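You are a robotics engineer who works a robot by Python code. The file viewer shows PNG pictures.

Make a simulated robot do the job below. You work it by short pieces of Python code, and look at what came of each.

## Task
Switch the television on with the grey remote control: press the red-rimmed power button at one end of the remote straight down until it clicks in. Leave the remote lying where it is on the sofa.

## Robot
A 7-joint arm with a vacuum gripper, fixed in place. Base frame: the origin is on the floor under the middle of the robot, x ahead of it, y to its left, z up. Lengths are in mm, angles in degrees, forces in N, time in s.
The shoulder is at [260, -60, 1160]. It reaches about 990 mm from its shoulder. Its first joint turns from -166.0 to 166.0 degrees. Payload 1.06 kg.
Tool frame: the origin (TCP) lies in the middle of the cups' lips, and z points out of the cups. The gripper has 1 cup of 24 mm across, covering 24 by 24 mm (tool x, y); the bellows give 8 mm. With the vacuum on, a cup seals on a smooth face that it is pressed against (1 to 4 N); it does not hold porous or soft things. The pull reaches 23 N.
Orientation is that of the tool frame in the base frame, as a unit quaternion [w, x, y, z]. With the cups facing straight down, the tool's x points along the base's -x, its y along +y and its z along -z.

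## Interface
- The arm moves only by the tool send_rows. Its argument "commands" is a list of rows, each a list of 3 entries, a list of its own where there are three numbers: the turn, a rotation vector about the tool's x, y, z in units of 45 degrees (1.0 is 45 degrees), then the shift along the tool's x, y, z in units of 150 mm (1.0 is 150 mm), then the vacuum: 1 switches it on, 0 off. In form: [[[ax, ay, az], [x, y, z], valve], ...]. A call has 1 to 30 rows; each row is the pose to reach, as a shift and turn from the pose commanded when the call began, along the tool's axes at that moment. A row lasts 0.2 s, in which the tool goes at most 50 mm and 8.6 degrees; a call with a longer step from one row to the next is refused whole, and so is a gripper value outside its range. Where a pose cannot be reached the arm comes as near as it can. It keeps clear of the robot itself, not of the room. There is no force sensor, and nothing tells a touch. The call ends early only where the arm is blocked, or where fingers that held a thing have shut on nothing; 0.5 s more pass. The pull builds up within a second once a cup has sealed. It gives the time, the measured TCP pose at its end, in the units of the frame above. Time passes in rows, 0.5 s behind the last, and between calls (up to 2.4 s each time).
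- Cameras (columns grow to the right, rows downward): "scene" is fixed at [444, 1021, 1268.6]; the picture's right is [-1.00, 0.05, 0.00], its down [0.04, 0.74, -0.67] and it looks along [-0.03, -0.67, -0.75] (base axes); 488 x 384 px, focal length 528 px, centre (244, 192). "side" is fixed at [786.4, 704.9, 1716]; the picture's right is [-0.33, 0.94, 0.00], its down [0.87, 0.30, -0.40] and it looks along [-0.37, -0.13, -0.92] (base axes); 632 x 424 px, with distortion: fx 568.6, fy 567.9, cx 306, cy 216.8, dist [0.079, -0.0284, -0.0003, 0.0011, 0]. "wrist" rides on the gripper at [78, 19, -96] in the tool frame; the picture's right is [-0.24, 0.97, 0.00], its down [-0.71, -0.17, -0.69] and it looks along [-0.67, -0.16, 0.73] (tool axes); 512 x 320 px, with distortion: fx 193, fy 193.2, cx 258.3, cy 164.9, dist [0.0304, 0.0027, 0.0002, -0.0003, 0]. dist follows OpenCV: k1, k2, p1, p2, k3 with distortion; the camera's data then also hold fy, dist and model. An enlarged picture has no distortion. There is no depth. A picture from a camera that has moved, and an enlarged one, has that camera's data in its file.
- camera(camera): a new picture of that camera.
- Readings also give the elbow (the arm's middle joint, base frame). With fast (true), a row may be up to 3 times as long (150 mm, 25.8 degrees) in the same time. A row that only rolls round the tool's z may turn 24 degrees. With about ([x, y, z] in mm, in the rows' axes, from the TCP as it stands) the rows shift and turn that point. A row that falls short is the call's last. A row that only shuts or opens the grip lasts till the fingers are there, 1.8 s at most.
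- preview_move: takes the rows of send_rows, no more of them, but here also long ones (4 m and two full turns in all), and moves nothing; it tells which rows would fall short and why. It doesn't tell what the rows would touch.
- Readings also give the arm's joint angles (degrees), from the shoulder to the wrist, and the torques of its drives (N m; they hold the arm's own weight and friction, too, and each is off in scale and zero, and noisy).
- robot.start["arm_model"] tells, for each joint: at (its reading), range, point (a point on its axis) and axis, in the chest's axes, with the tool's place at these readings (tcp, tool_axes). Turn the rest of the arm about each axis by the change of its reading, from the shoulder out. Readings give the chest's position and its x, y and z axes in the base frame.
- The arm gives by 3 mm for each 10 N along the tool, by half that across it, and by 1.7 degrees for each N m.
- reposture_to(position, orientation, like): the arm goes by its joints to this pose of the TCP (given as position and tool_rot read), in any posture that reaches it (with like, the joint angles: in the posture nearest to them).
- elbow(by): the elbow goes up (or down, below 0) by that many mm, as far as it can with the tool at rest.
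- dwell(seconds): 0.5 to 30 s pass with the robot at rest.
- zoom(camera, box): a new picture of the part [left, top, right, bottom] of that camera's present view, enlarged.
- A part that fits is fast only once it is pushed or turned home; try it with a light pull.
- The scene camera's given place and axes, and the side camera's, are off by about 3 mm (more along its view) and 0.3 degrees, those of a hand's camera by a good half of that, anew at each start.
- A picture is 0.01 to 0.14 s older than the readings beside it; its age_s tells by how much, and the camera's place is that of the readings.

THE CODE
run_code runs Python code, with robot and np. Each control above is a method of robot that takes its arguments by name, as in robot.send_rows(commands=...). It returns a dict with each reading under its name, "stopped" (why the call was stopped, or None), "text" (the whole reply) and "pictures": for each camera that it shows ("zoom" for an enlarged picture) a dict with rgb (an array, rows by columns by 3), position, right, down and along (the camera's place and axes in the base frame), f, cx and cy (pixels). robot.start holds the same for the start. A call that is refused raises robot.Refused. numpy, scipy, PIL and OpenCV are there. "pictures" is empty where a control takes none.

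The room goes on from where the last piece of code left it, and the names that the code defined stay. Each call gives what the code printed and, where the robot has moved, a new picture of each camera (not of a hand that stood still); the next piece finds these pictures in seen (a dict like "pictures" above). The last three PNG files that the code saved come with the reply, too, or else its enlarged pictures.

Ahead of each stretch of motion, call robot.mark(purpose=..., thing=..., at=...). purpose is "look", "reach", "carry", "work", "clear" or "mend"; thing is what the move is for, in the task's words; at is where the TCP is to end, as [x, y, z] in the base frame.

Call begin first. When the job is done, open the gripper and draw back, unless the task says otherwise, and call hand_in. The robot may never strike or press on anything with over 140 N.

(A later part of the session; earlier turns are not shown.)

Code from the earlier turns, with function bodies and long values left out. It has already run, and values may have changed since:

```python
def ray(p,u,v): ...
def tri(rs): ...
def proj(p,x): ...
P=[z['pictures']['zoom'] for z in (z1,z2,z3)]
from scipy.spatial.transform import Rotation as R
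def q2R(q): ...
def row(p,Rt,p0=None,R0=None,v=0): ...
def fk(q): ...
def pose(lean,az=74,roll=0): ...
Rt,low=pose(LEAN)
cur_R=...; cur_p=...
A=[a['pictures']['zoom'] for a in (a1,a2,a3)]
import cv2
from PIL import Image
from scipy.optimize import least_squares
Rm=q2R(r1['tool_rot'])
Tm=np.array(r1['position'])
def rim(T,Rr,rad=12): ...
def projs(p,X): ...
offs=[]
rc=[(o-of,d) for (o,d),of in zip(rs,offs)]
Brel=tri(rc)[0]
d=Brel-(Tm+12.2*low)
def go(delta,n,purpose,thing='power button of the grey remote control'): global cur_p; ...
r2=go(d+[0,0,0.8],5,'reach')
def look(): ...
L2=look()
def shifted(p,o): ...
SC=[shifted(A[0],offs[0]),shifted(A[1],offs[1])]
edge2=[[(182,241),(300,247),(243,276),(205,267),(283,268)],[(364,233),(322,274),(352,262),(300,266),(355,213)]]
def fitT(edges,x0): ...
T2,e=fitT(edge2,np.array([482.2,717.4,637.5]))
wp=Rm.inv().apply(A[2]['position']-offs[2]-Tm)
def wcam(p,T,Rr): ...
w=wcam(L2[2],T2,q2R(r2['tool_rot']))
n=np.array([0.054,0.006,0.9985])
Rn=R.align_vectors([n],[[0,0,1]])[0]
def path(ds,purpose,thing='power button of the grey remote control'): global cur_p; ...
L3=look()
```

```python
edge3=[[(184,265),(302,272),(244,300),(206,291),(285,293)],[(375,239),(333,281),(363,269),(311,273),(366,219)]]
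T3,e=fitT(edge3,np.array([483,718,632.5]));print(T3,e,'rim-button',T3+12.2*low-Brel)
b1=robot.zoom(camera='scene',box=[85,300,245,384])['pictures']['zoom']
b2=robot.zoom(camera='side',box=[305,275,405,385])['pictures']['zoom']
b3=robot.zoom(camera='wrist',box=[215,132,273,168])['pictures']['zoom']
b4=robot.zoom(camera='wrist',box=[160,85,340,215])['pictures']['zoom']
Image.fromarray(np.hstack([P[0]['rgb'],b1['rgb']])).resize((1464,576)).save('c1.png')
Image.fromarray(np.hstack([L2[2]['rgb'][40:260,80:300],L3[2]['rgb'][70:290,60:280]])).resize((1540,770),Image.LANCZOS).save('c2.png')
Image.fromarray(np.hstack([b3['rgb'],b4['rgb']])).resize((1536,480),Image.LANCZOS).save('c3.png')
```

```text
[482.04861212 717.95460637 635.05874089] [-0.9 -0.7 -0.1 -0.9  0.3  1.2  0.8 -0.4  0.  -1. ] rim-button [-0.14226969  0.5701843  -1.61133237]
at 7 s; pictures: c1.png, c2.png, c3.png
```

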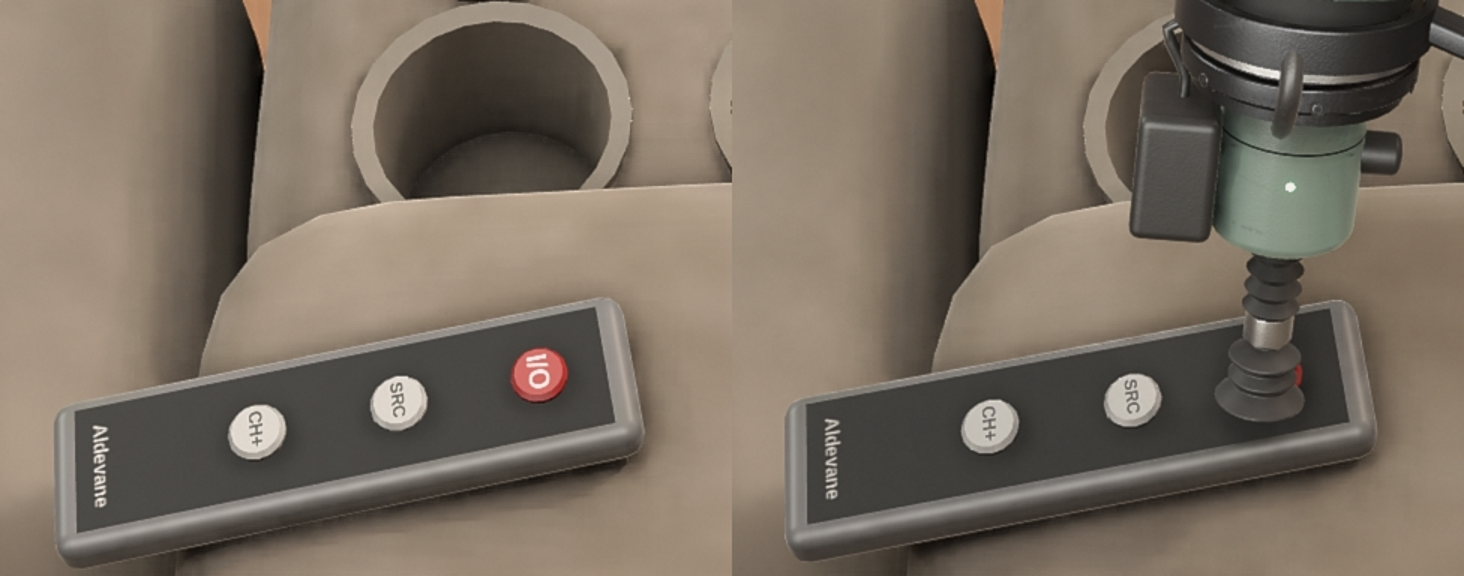

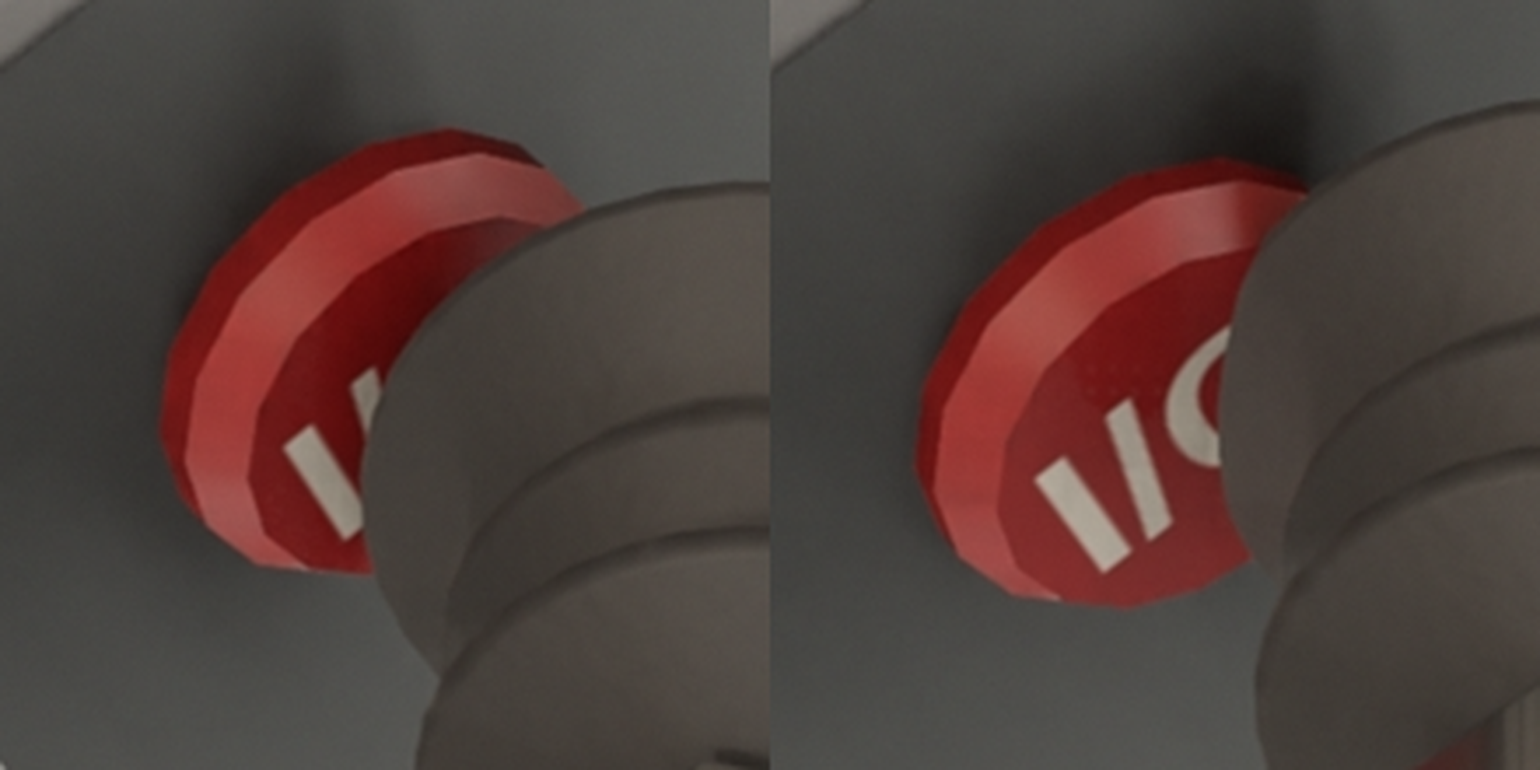

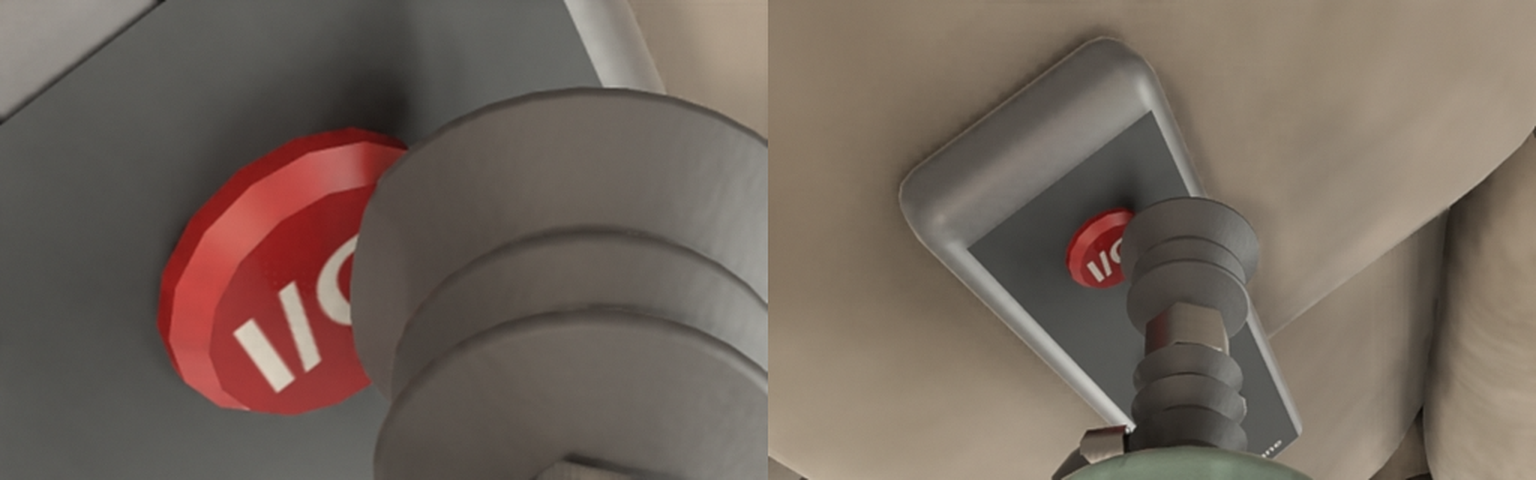

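```python
print(robot.preview_move(commands=[row(cur_p+[0.4,1.3,-4.5],cur_R),row(cur_p+[1,3,-10],cur_R),row(cur_p+[1,3,-14],cur_R)])['text'])
r4=path([(0.1,0.4,-1.5),(0.25,0.9,-3),(0.4,1.3,-4.5)],'work')
L4=look()
```

```text
every row is in reach
t: 7.4
position: [483.7, 720.4, 628.9]
tool_rot: [0.081, 0.002, 0.955, 0.286]
joint angles: [-78.3, 108.5, 5.4, 22.9, -22.6, 14.8, 95.3]
joint torques: [0.42, -30.98, 0.05, -7.61, -0.55, -0.38, 0.07]
elbow: [332.1, 313.0, 990.4]
joints allow a turn about the tool's z of: [0.0, -320.0]
chest position: [261.0, 2.0, 1159.3]
chest axes: [[1.0, 0.0, -0.0008], [0.0, 1.0, -0.001], [0.0008, 0.001, 1.0]]
cmd [484.8 719.5 627.6]
at 7 s; pictures: scene, wrist, side, 043_zoom.png, 044_zoom.png, 045_zoom.png
```

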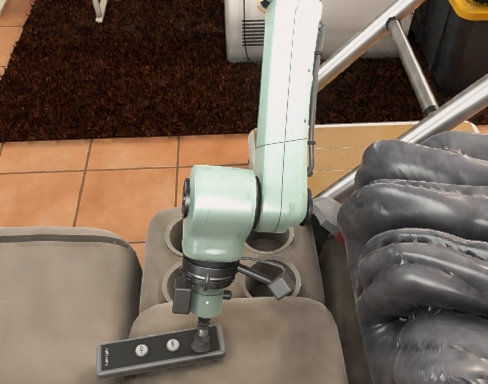

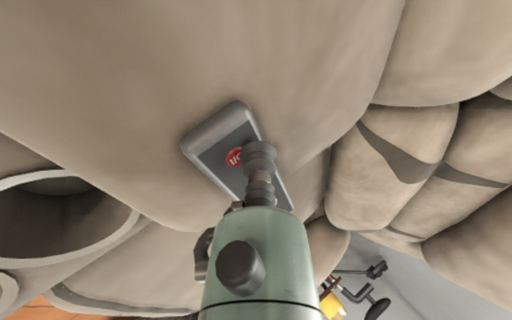

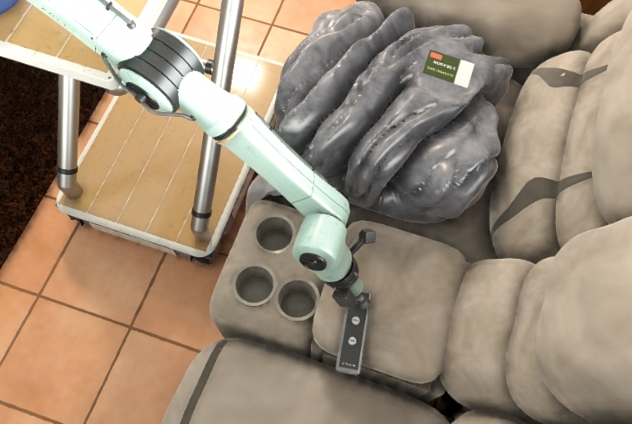

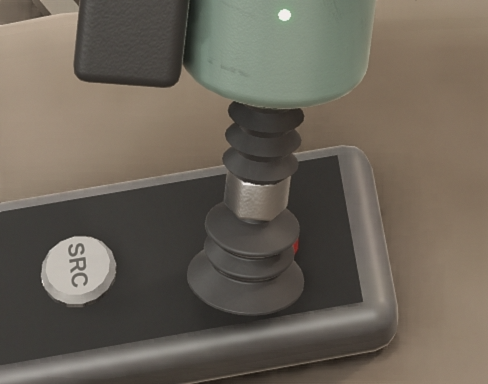

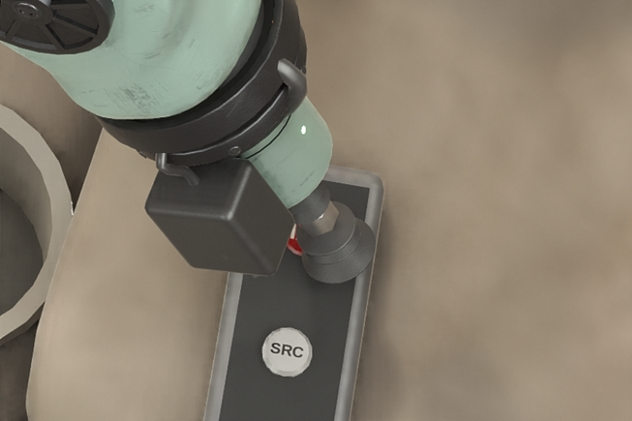

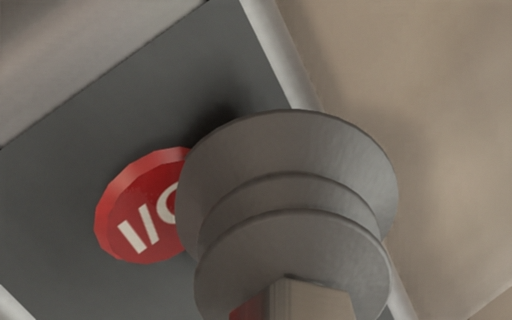

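```python
c3=robot.zoom(camera='wrist',box=[215,135,273,171])['pictures']['zoom']
c4=robot.zoom(camera='wrist',box=[160,85,340,215])['pictures']['zoom']
Image.fromarray(np.hstack([L3[2]['rgb'][70:290,60:280],L4[2]['rgb'][90:310,45:265]])).resize((1540,770),Image.LANCZOS).save('c2.png')
Image.fromarray(np.hstack([c3['rgb'],c4['rgb']])).resize((1536,480),Image.LANCZOS).save('c3.png')
print(robot.preview_move(commands=[row(cur_p+[0.1,0.3,-2],cur_R),row(cur_p+[0.2,0.6,-4],cur_R),row(cur_p+[0.3,1,-7],cur_R)])['text'])
```

```text
every row is in reach
at 7 s; pictures: scene, wrist, side, c2.png, c3.png
```

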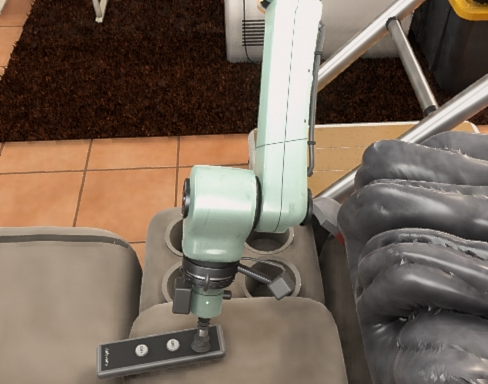

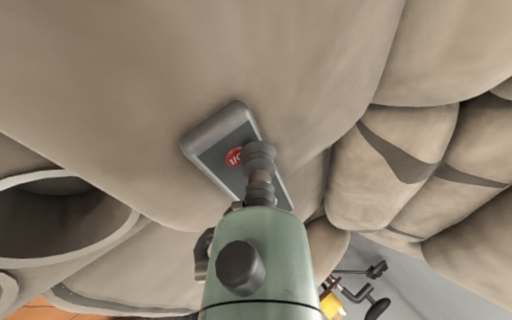

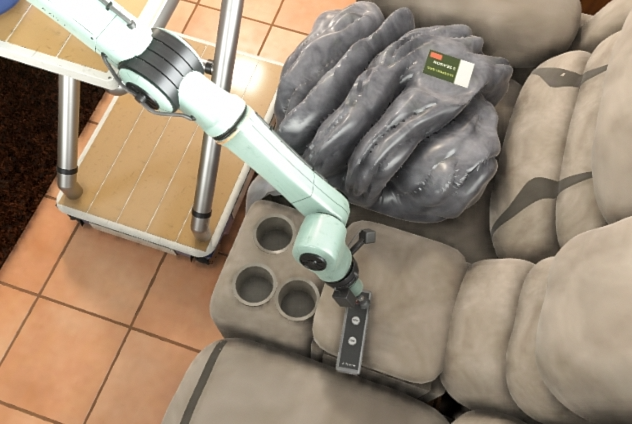

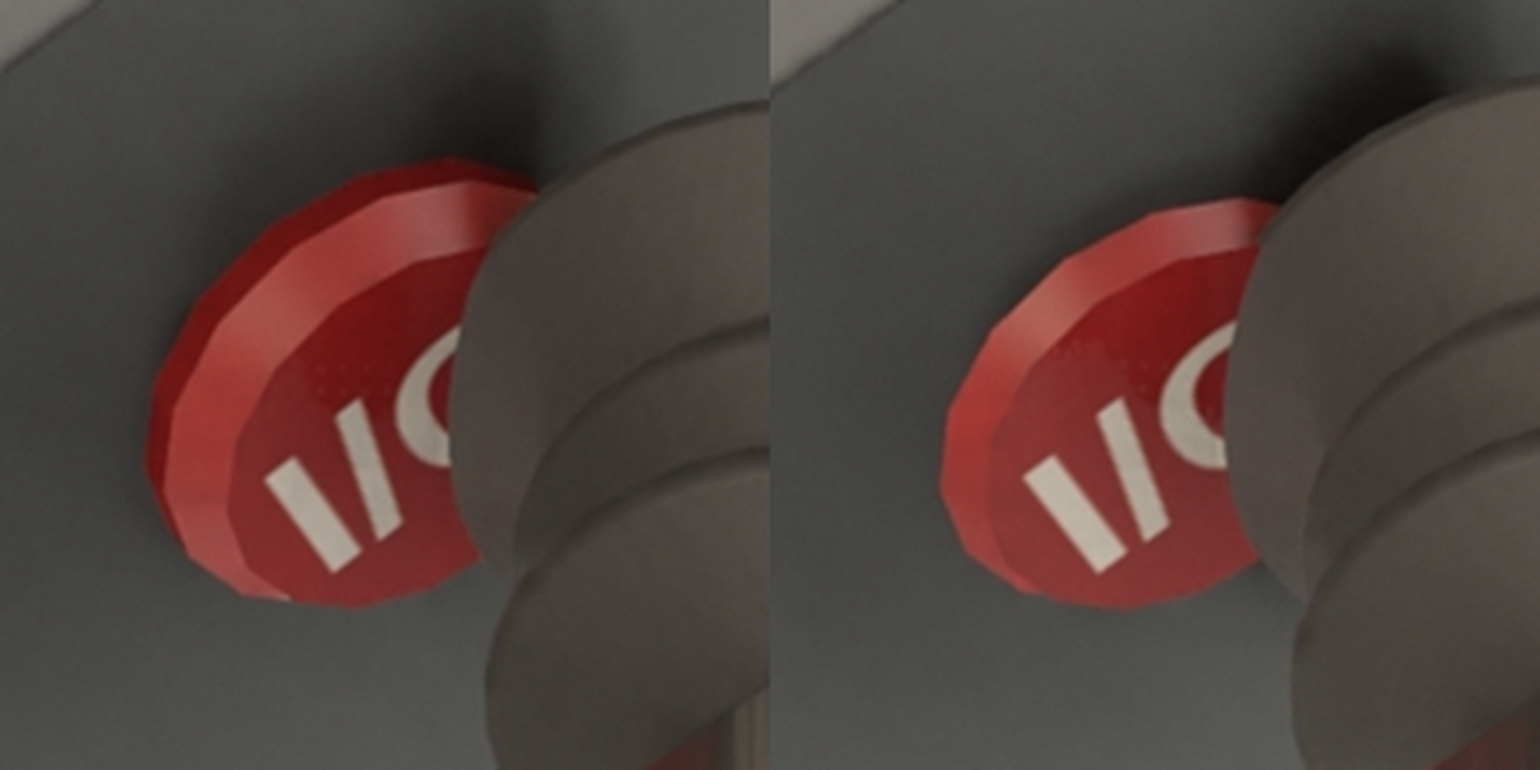

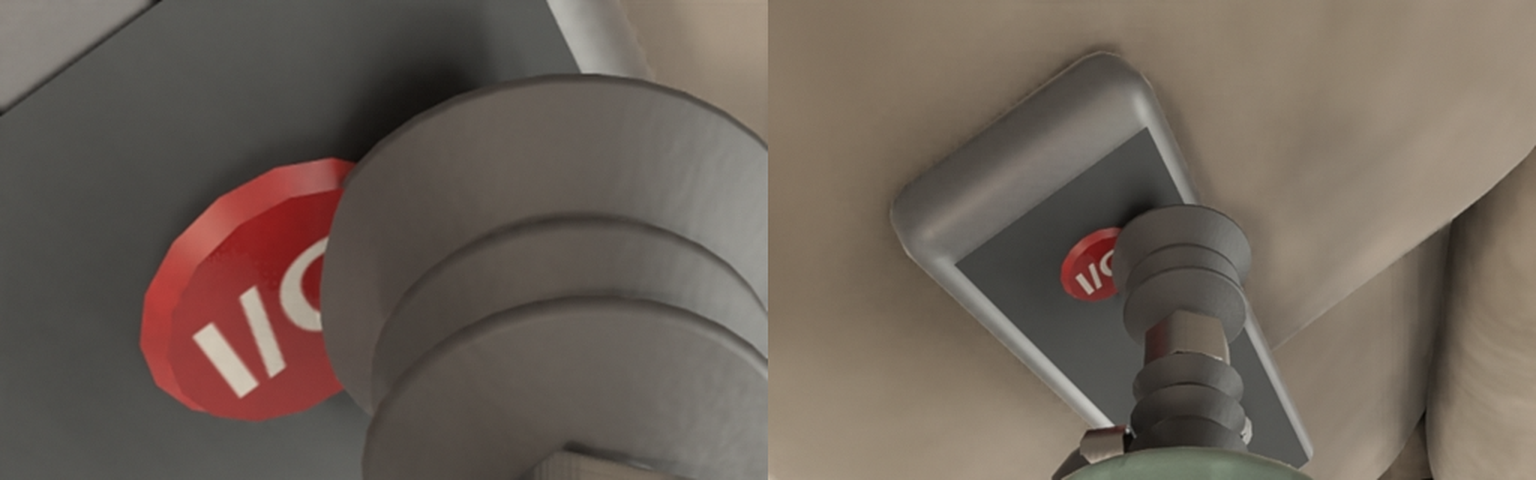

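```python
r5=path([(0,0.1,-1.6),(0,0.2,-3.2)],'work')
L5=look()
Image.fromarray(np.hstack([L4[2]['rgb'][90:310,45:265],L5[2]['rgb'][100:320,45:265]])).resize((1540,770),Image.LANCZOS).save('c2.png')
Image.fromarray(L5[0]['rgb']).save('c1.png');Image.fromarray(L5[2]['rgb']).save('c3.png')
```

```text
t: 8.6
position: [483.3, 721.3, 627.2]
tool_rot: [0.082, 0.001, 0.954, 0.287]
joint angles: [-76.2, 107.1, 10.6, 28.2, -39.9, 12.0, 106.9]
joint torques: [-0.21, -29.07, 0.67, -6.32, -0.29, -0.11, -0.03]
elbow: [346.0, 313.3, 1001.0]
joints allow a turn about the tool's z of: [20.0, -310.0]
chest position: [260.9, 1.9, 1159.3]
chest axes: [[1.0, 0.0, -0.0008], [0.0, 1.0, -0.001], [0.0008, 0.001, 1.0]]
cmd [484.8 719.7 624.4]
at 9 s; pictures: scene, wrist, side, c2.png, c1.png, c3.png
```

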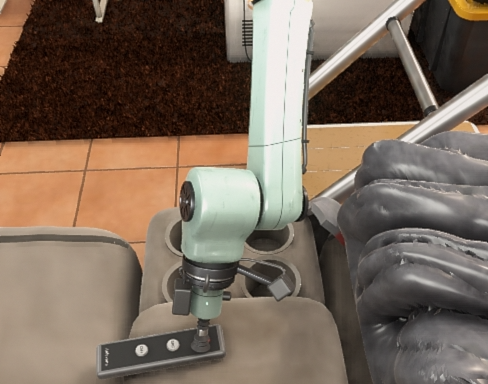

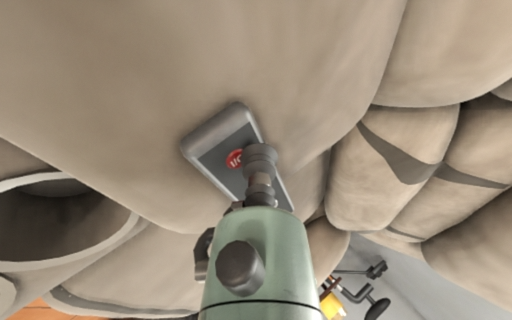

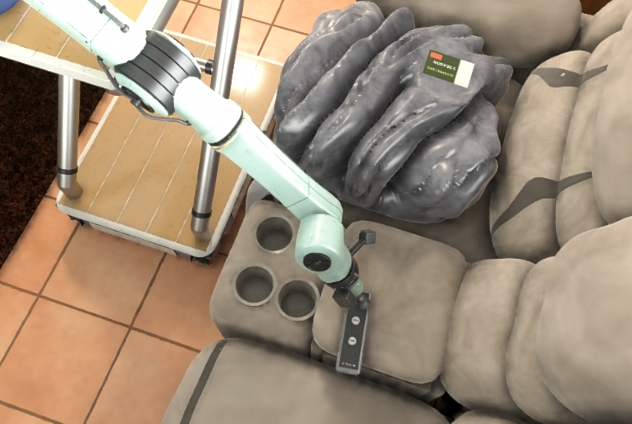

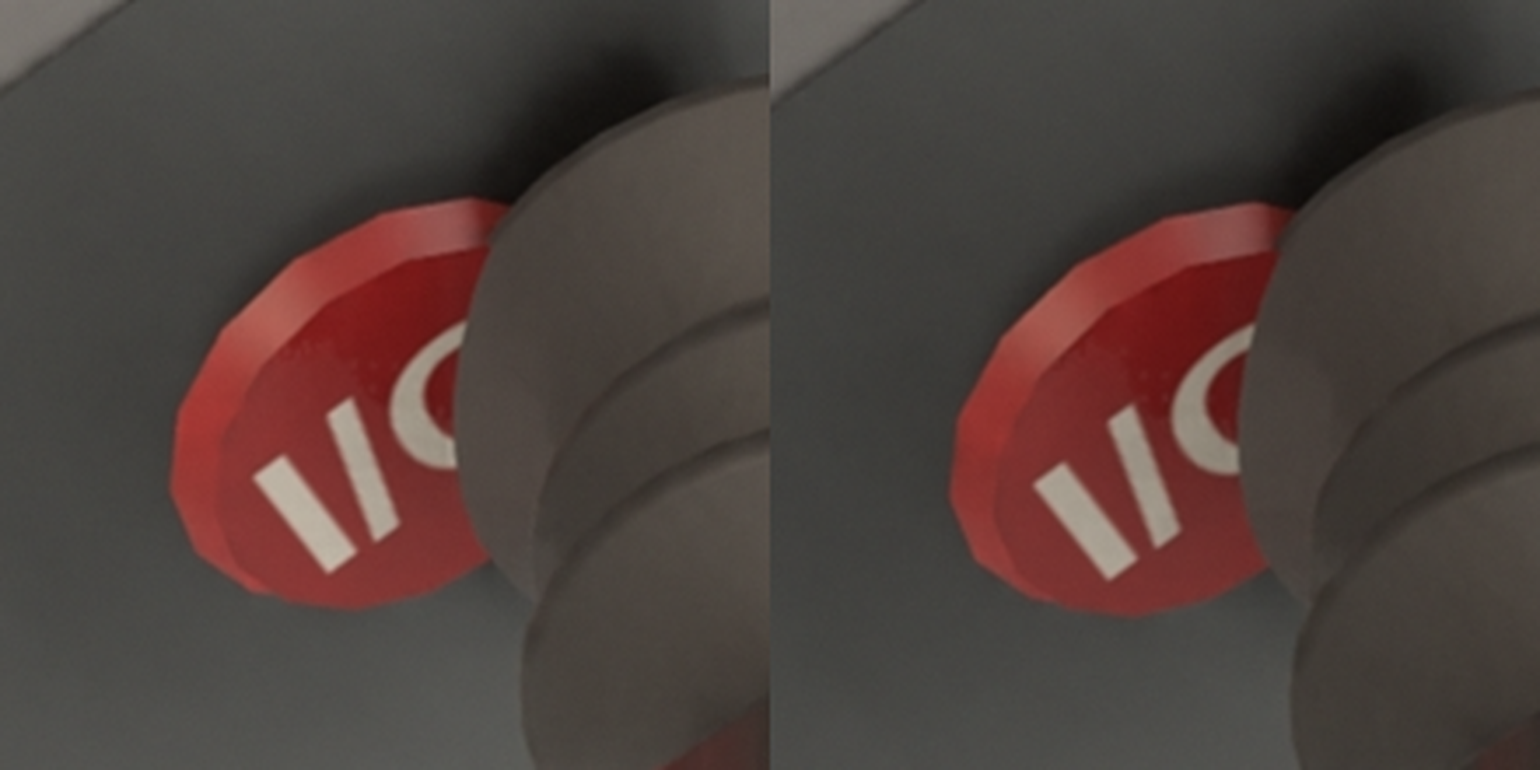

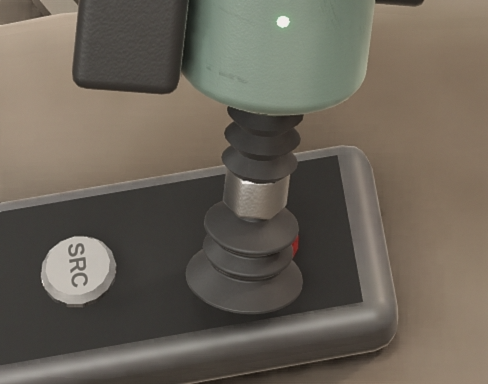

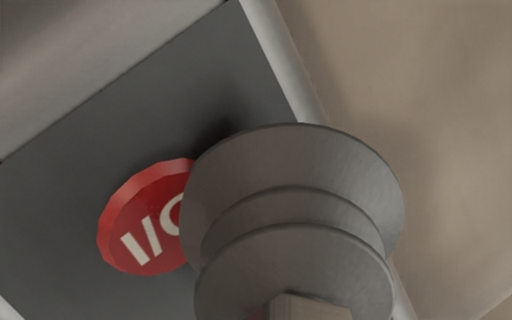

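```python
ds=[(0,-0.1,2),(-0.1,-0.5,4.5),(-0.3,-1.2,7),(-0.4,-1.6,9.5),(-0.5,-1.8,12),(-0.6,-2,16),(-1,-4,26),(-3,-11,46),(-7,-25,74),(-12,-43,102),(-17,-59,124),(-19.5,-68,136),(-20,-70,140)]
pv=robot.preview_move(commands=[row(cur_p+np.array(x),cur_R) for x in ds]);print(pv['text'])
if 'every row is in reach' in pv['text']:
    r6=path(ds,'clear')
    e1=robot.zoom(camera='scene',box=[85,300,245,384])['pictures']['zoom']
    e2=robot.zoom(camera='side',box=[305,275,405,385])['pictures']['zoom']
    Image.fromarray(np.hstack([P[0]['rgb'],e1['rgb']])).save('c1.png')
    Image.fromarray(np.hstack([P[1]['rgb'],e2['rgb']])).save('c2.png')
```

```text
every row is in reach
t: 11.7
position: [464.5, 649.1, 765.1]
tool_rot: [0.082, 0.001, 0.954, 0.289]
joint angles: [-87.7, 76.3, -12.6, 81.0, -20.2, -12.1, 109.7]
joint torques: [1.63, -29.66, -2.16, -5.48, -0.15, -0.25, -0.05]
elbow: [286.2, 351.3, 1221.2]
joints allow a turn about the tool's z of: [150.0, -170.0]
chest position: [261.0, 2.1, 1159.3]
chest axes: [[1.0, 0.0, -0.0008], [0.0, 1.0, -0.0011], [0.0008, 0.0011, 1.0]]
cmd [464.8 649.7 764.4]
at 12 s; pictures: scene, wrist, side, c1.png, c2.png
```

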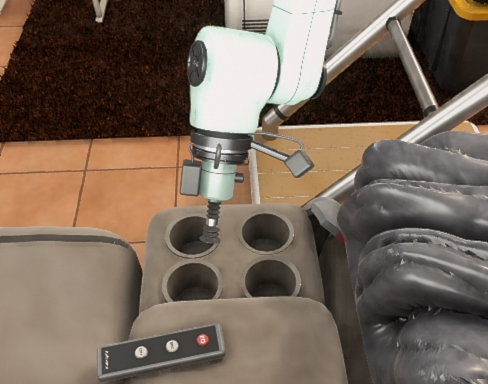

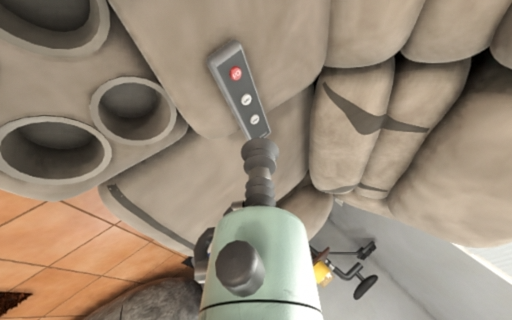

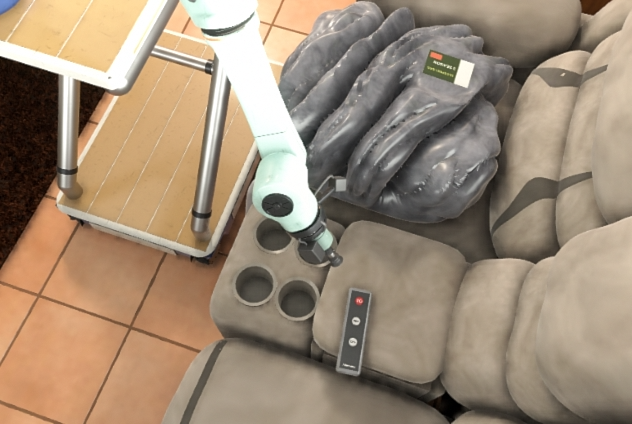

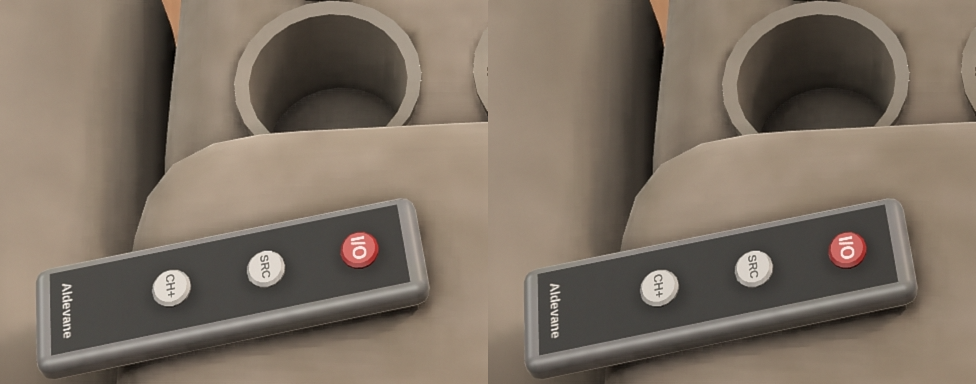

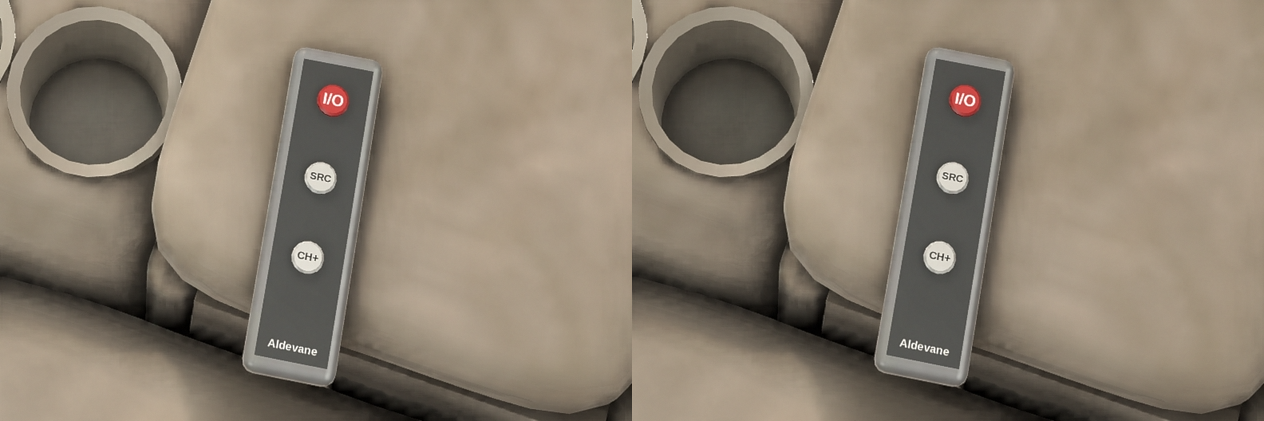

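Request:
hand_in()

```text
Handed in.
```

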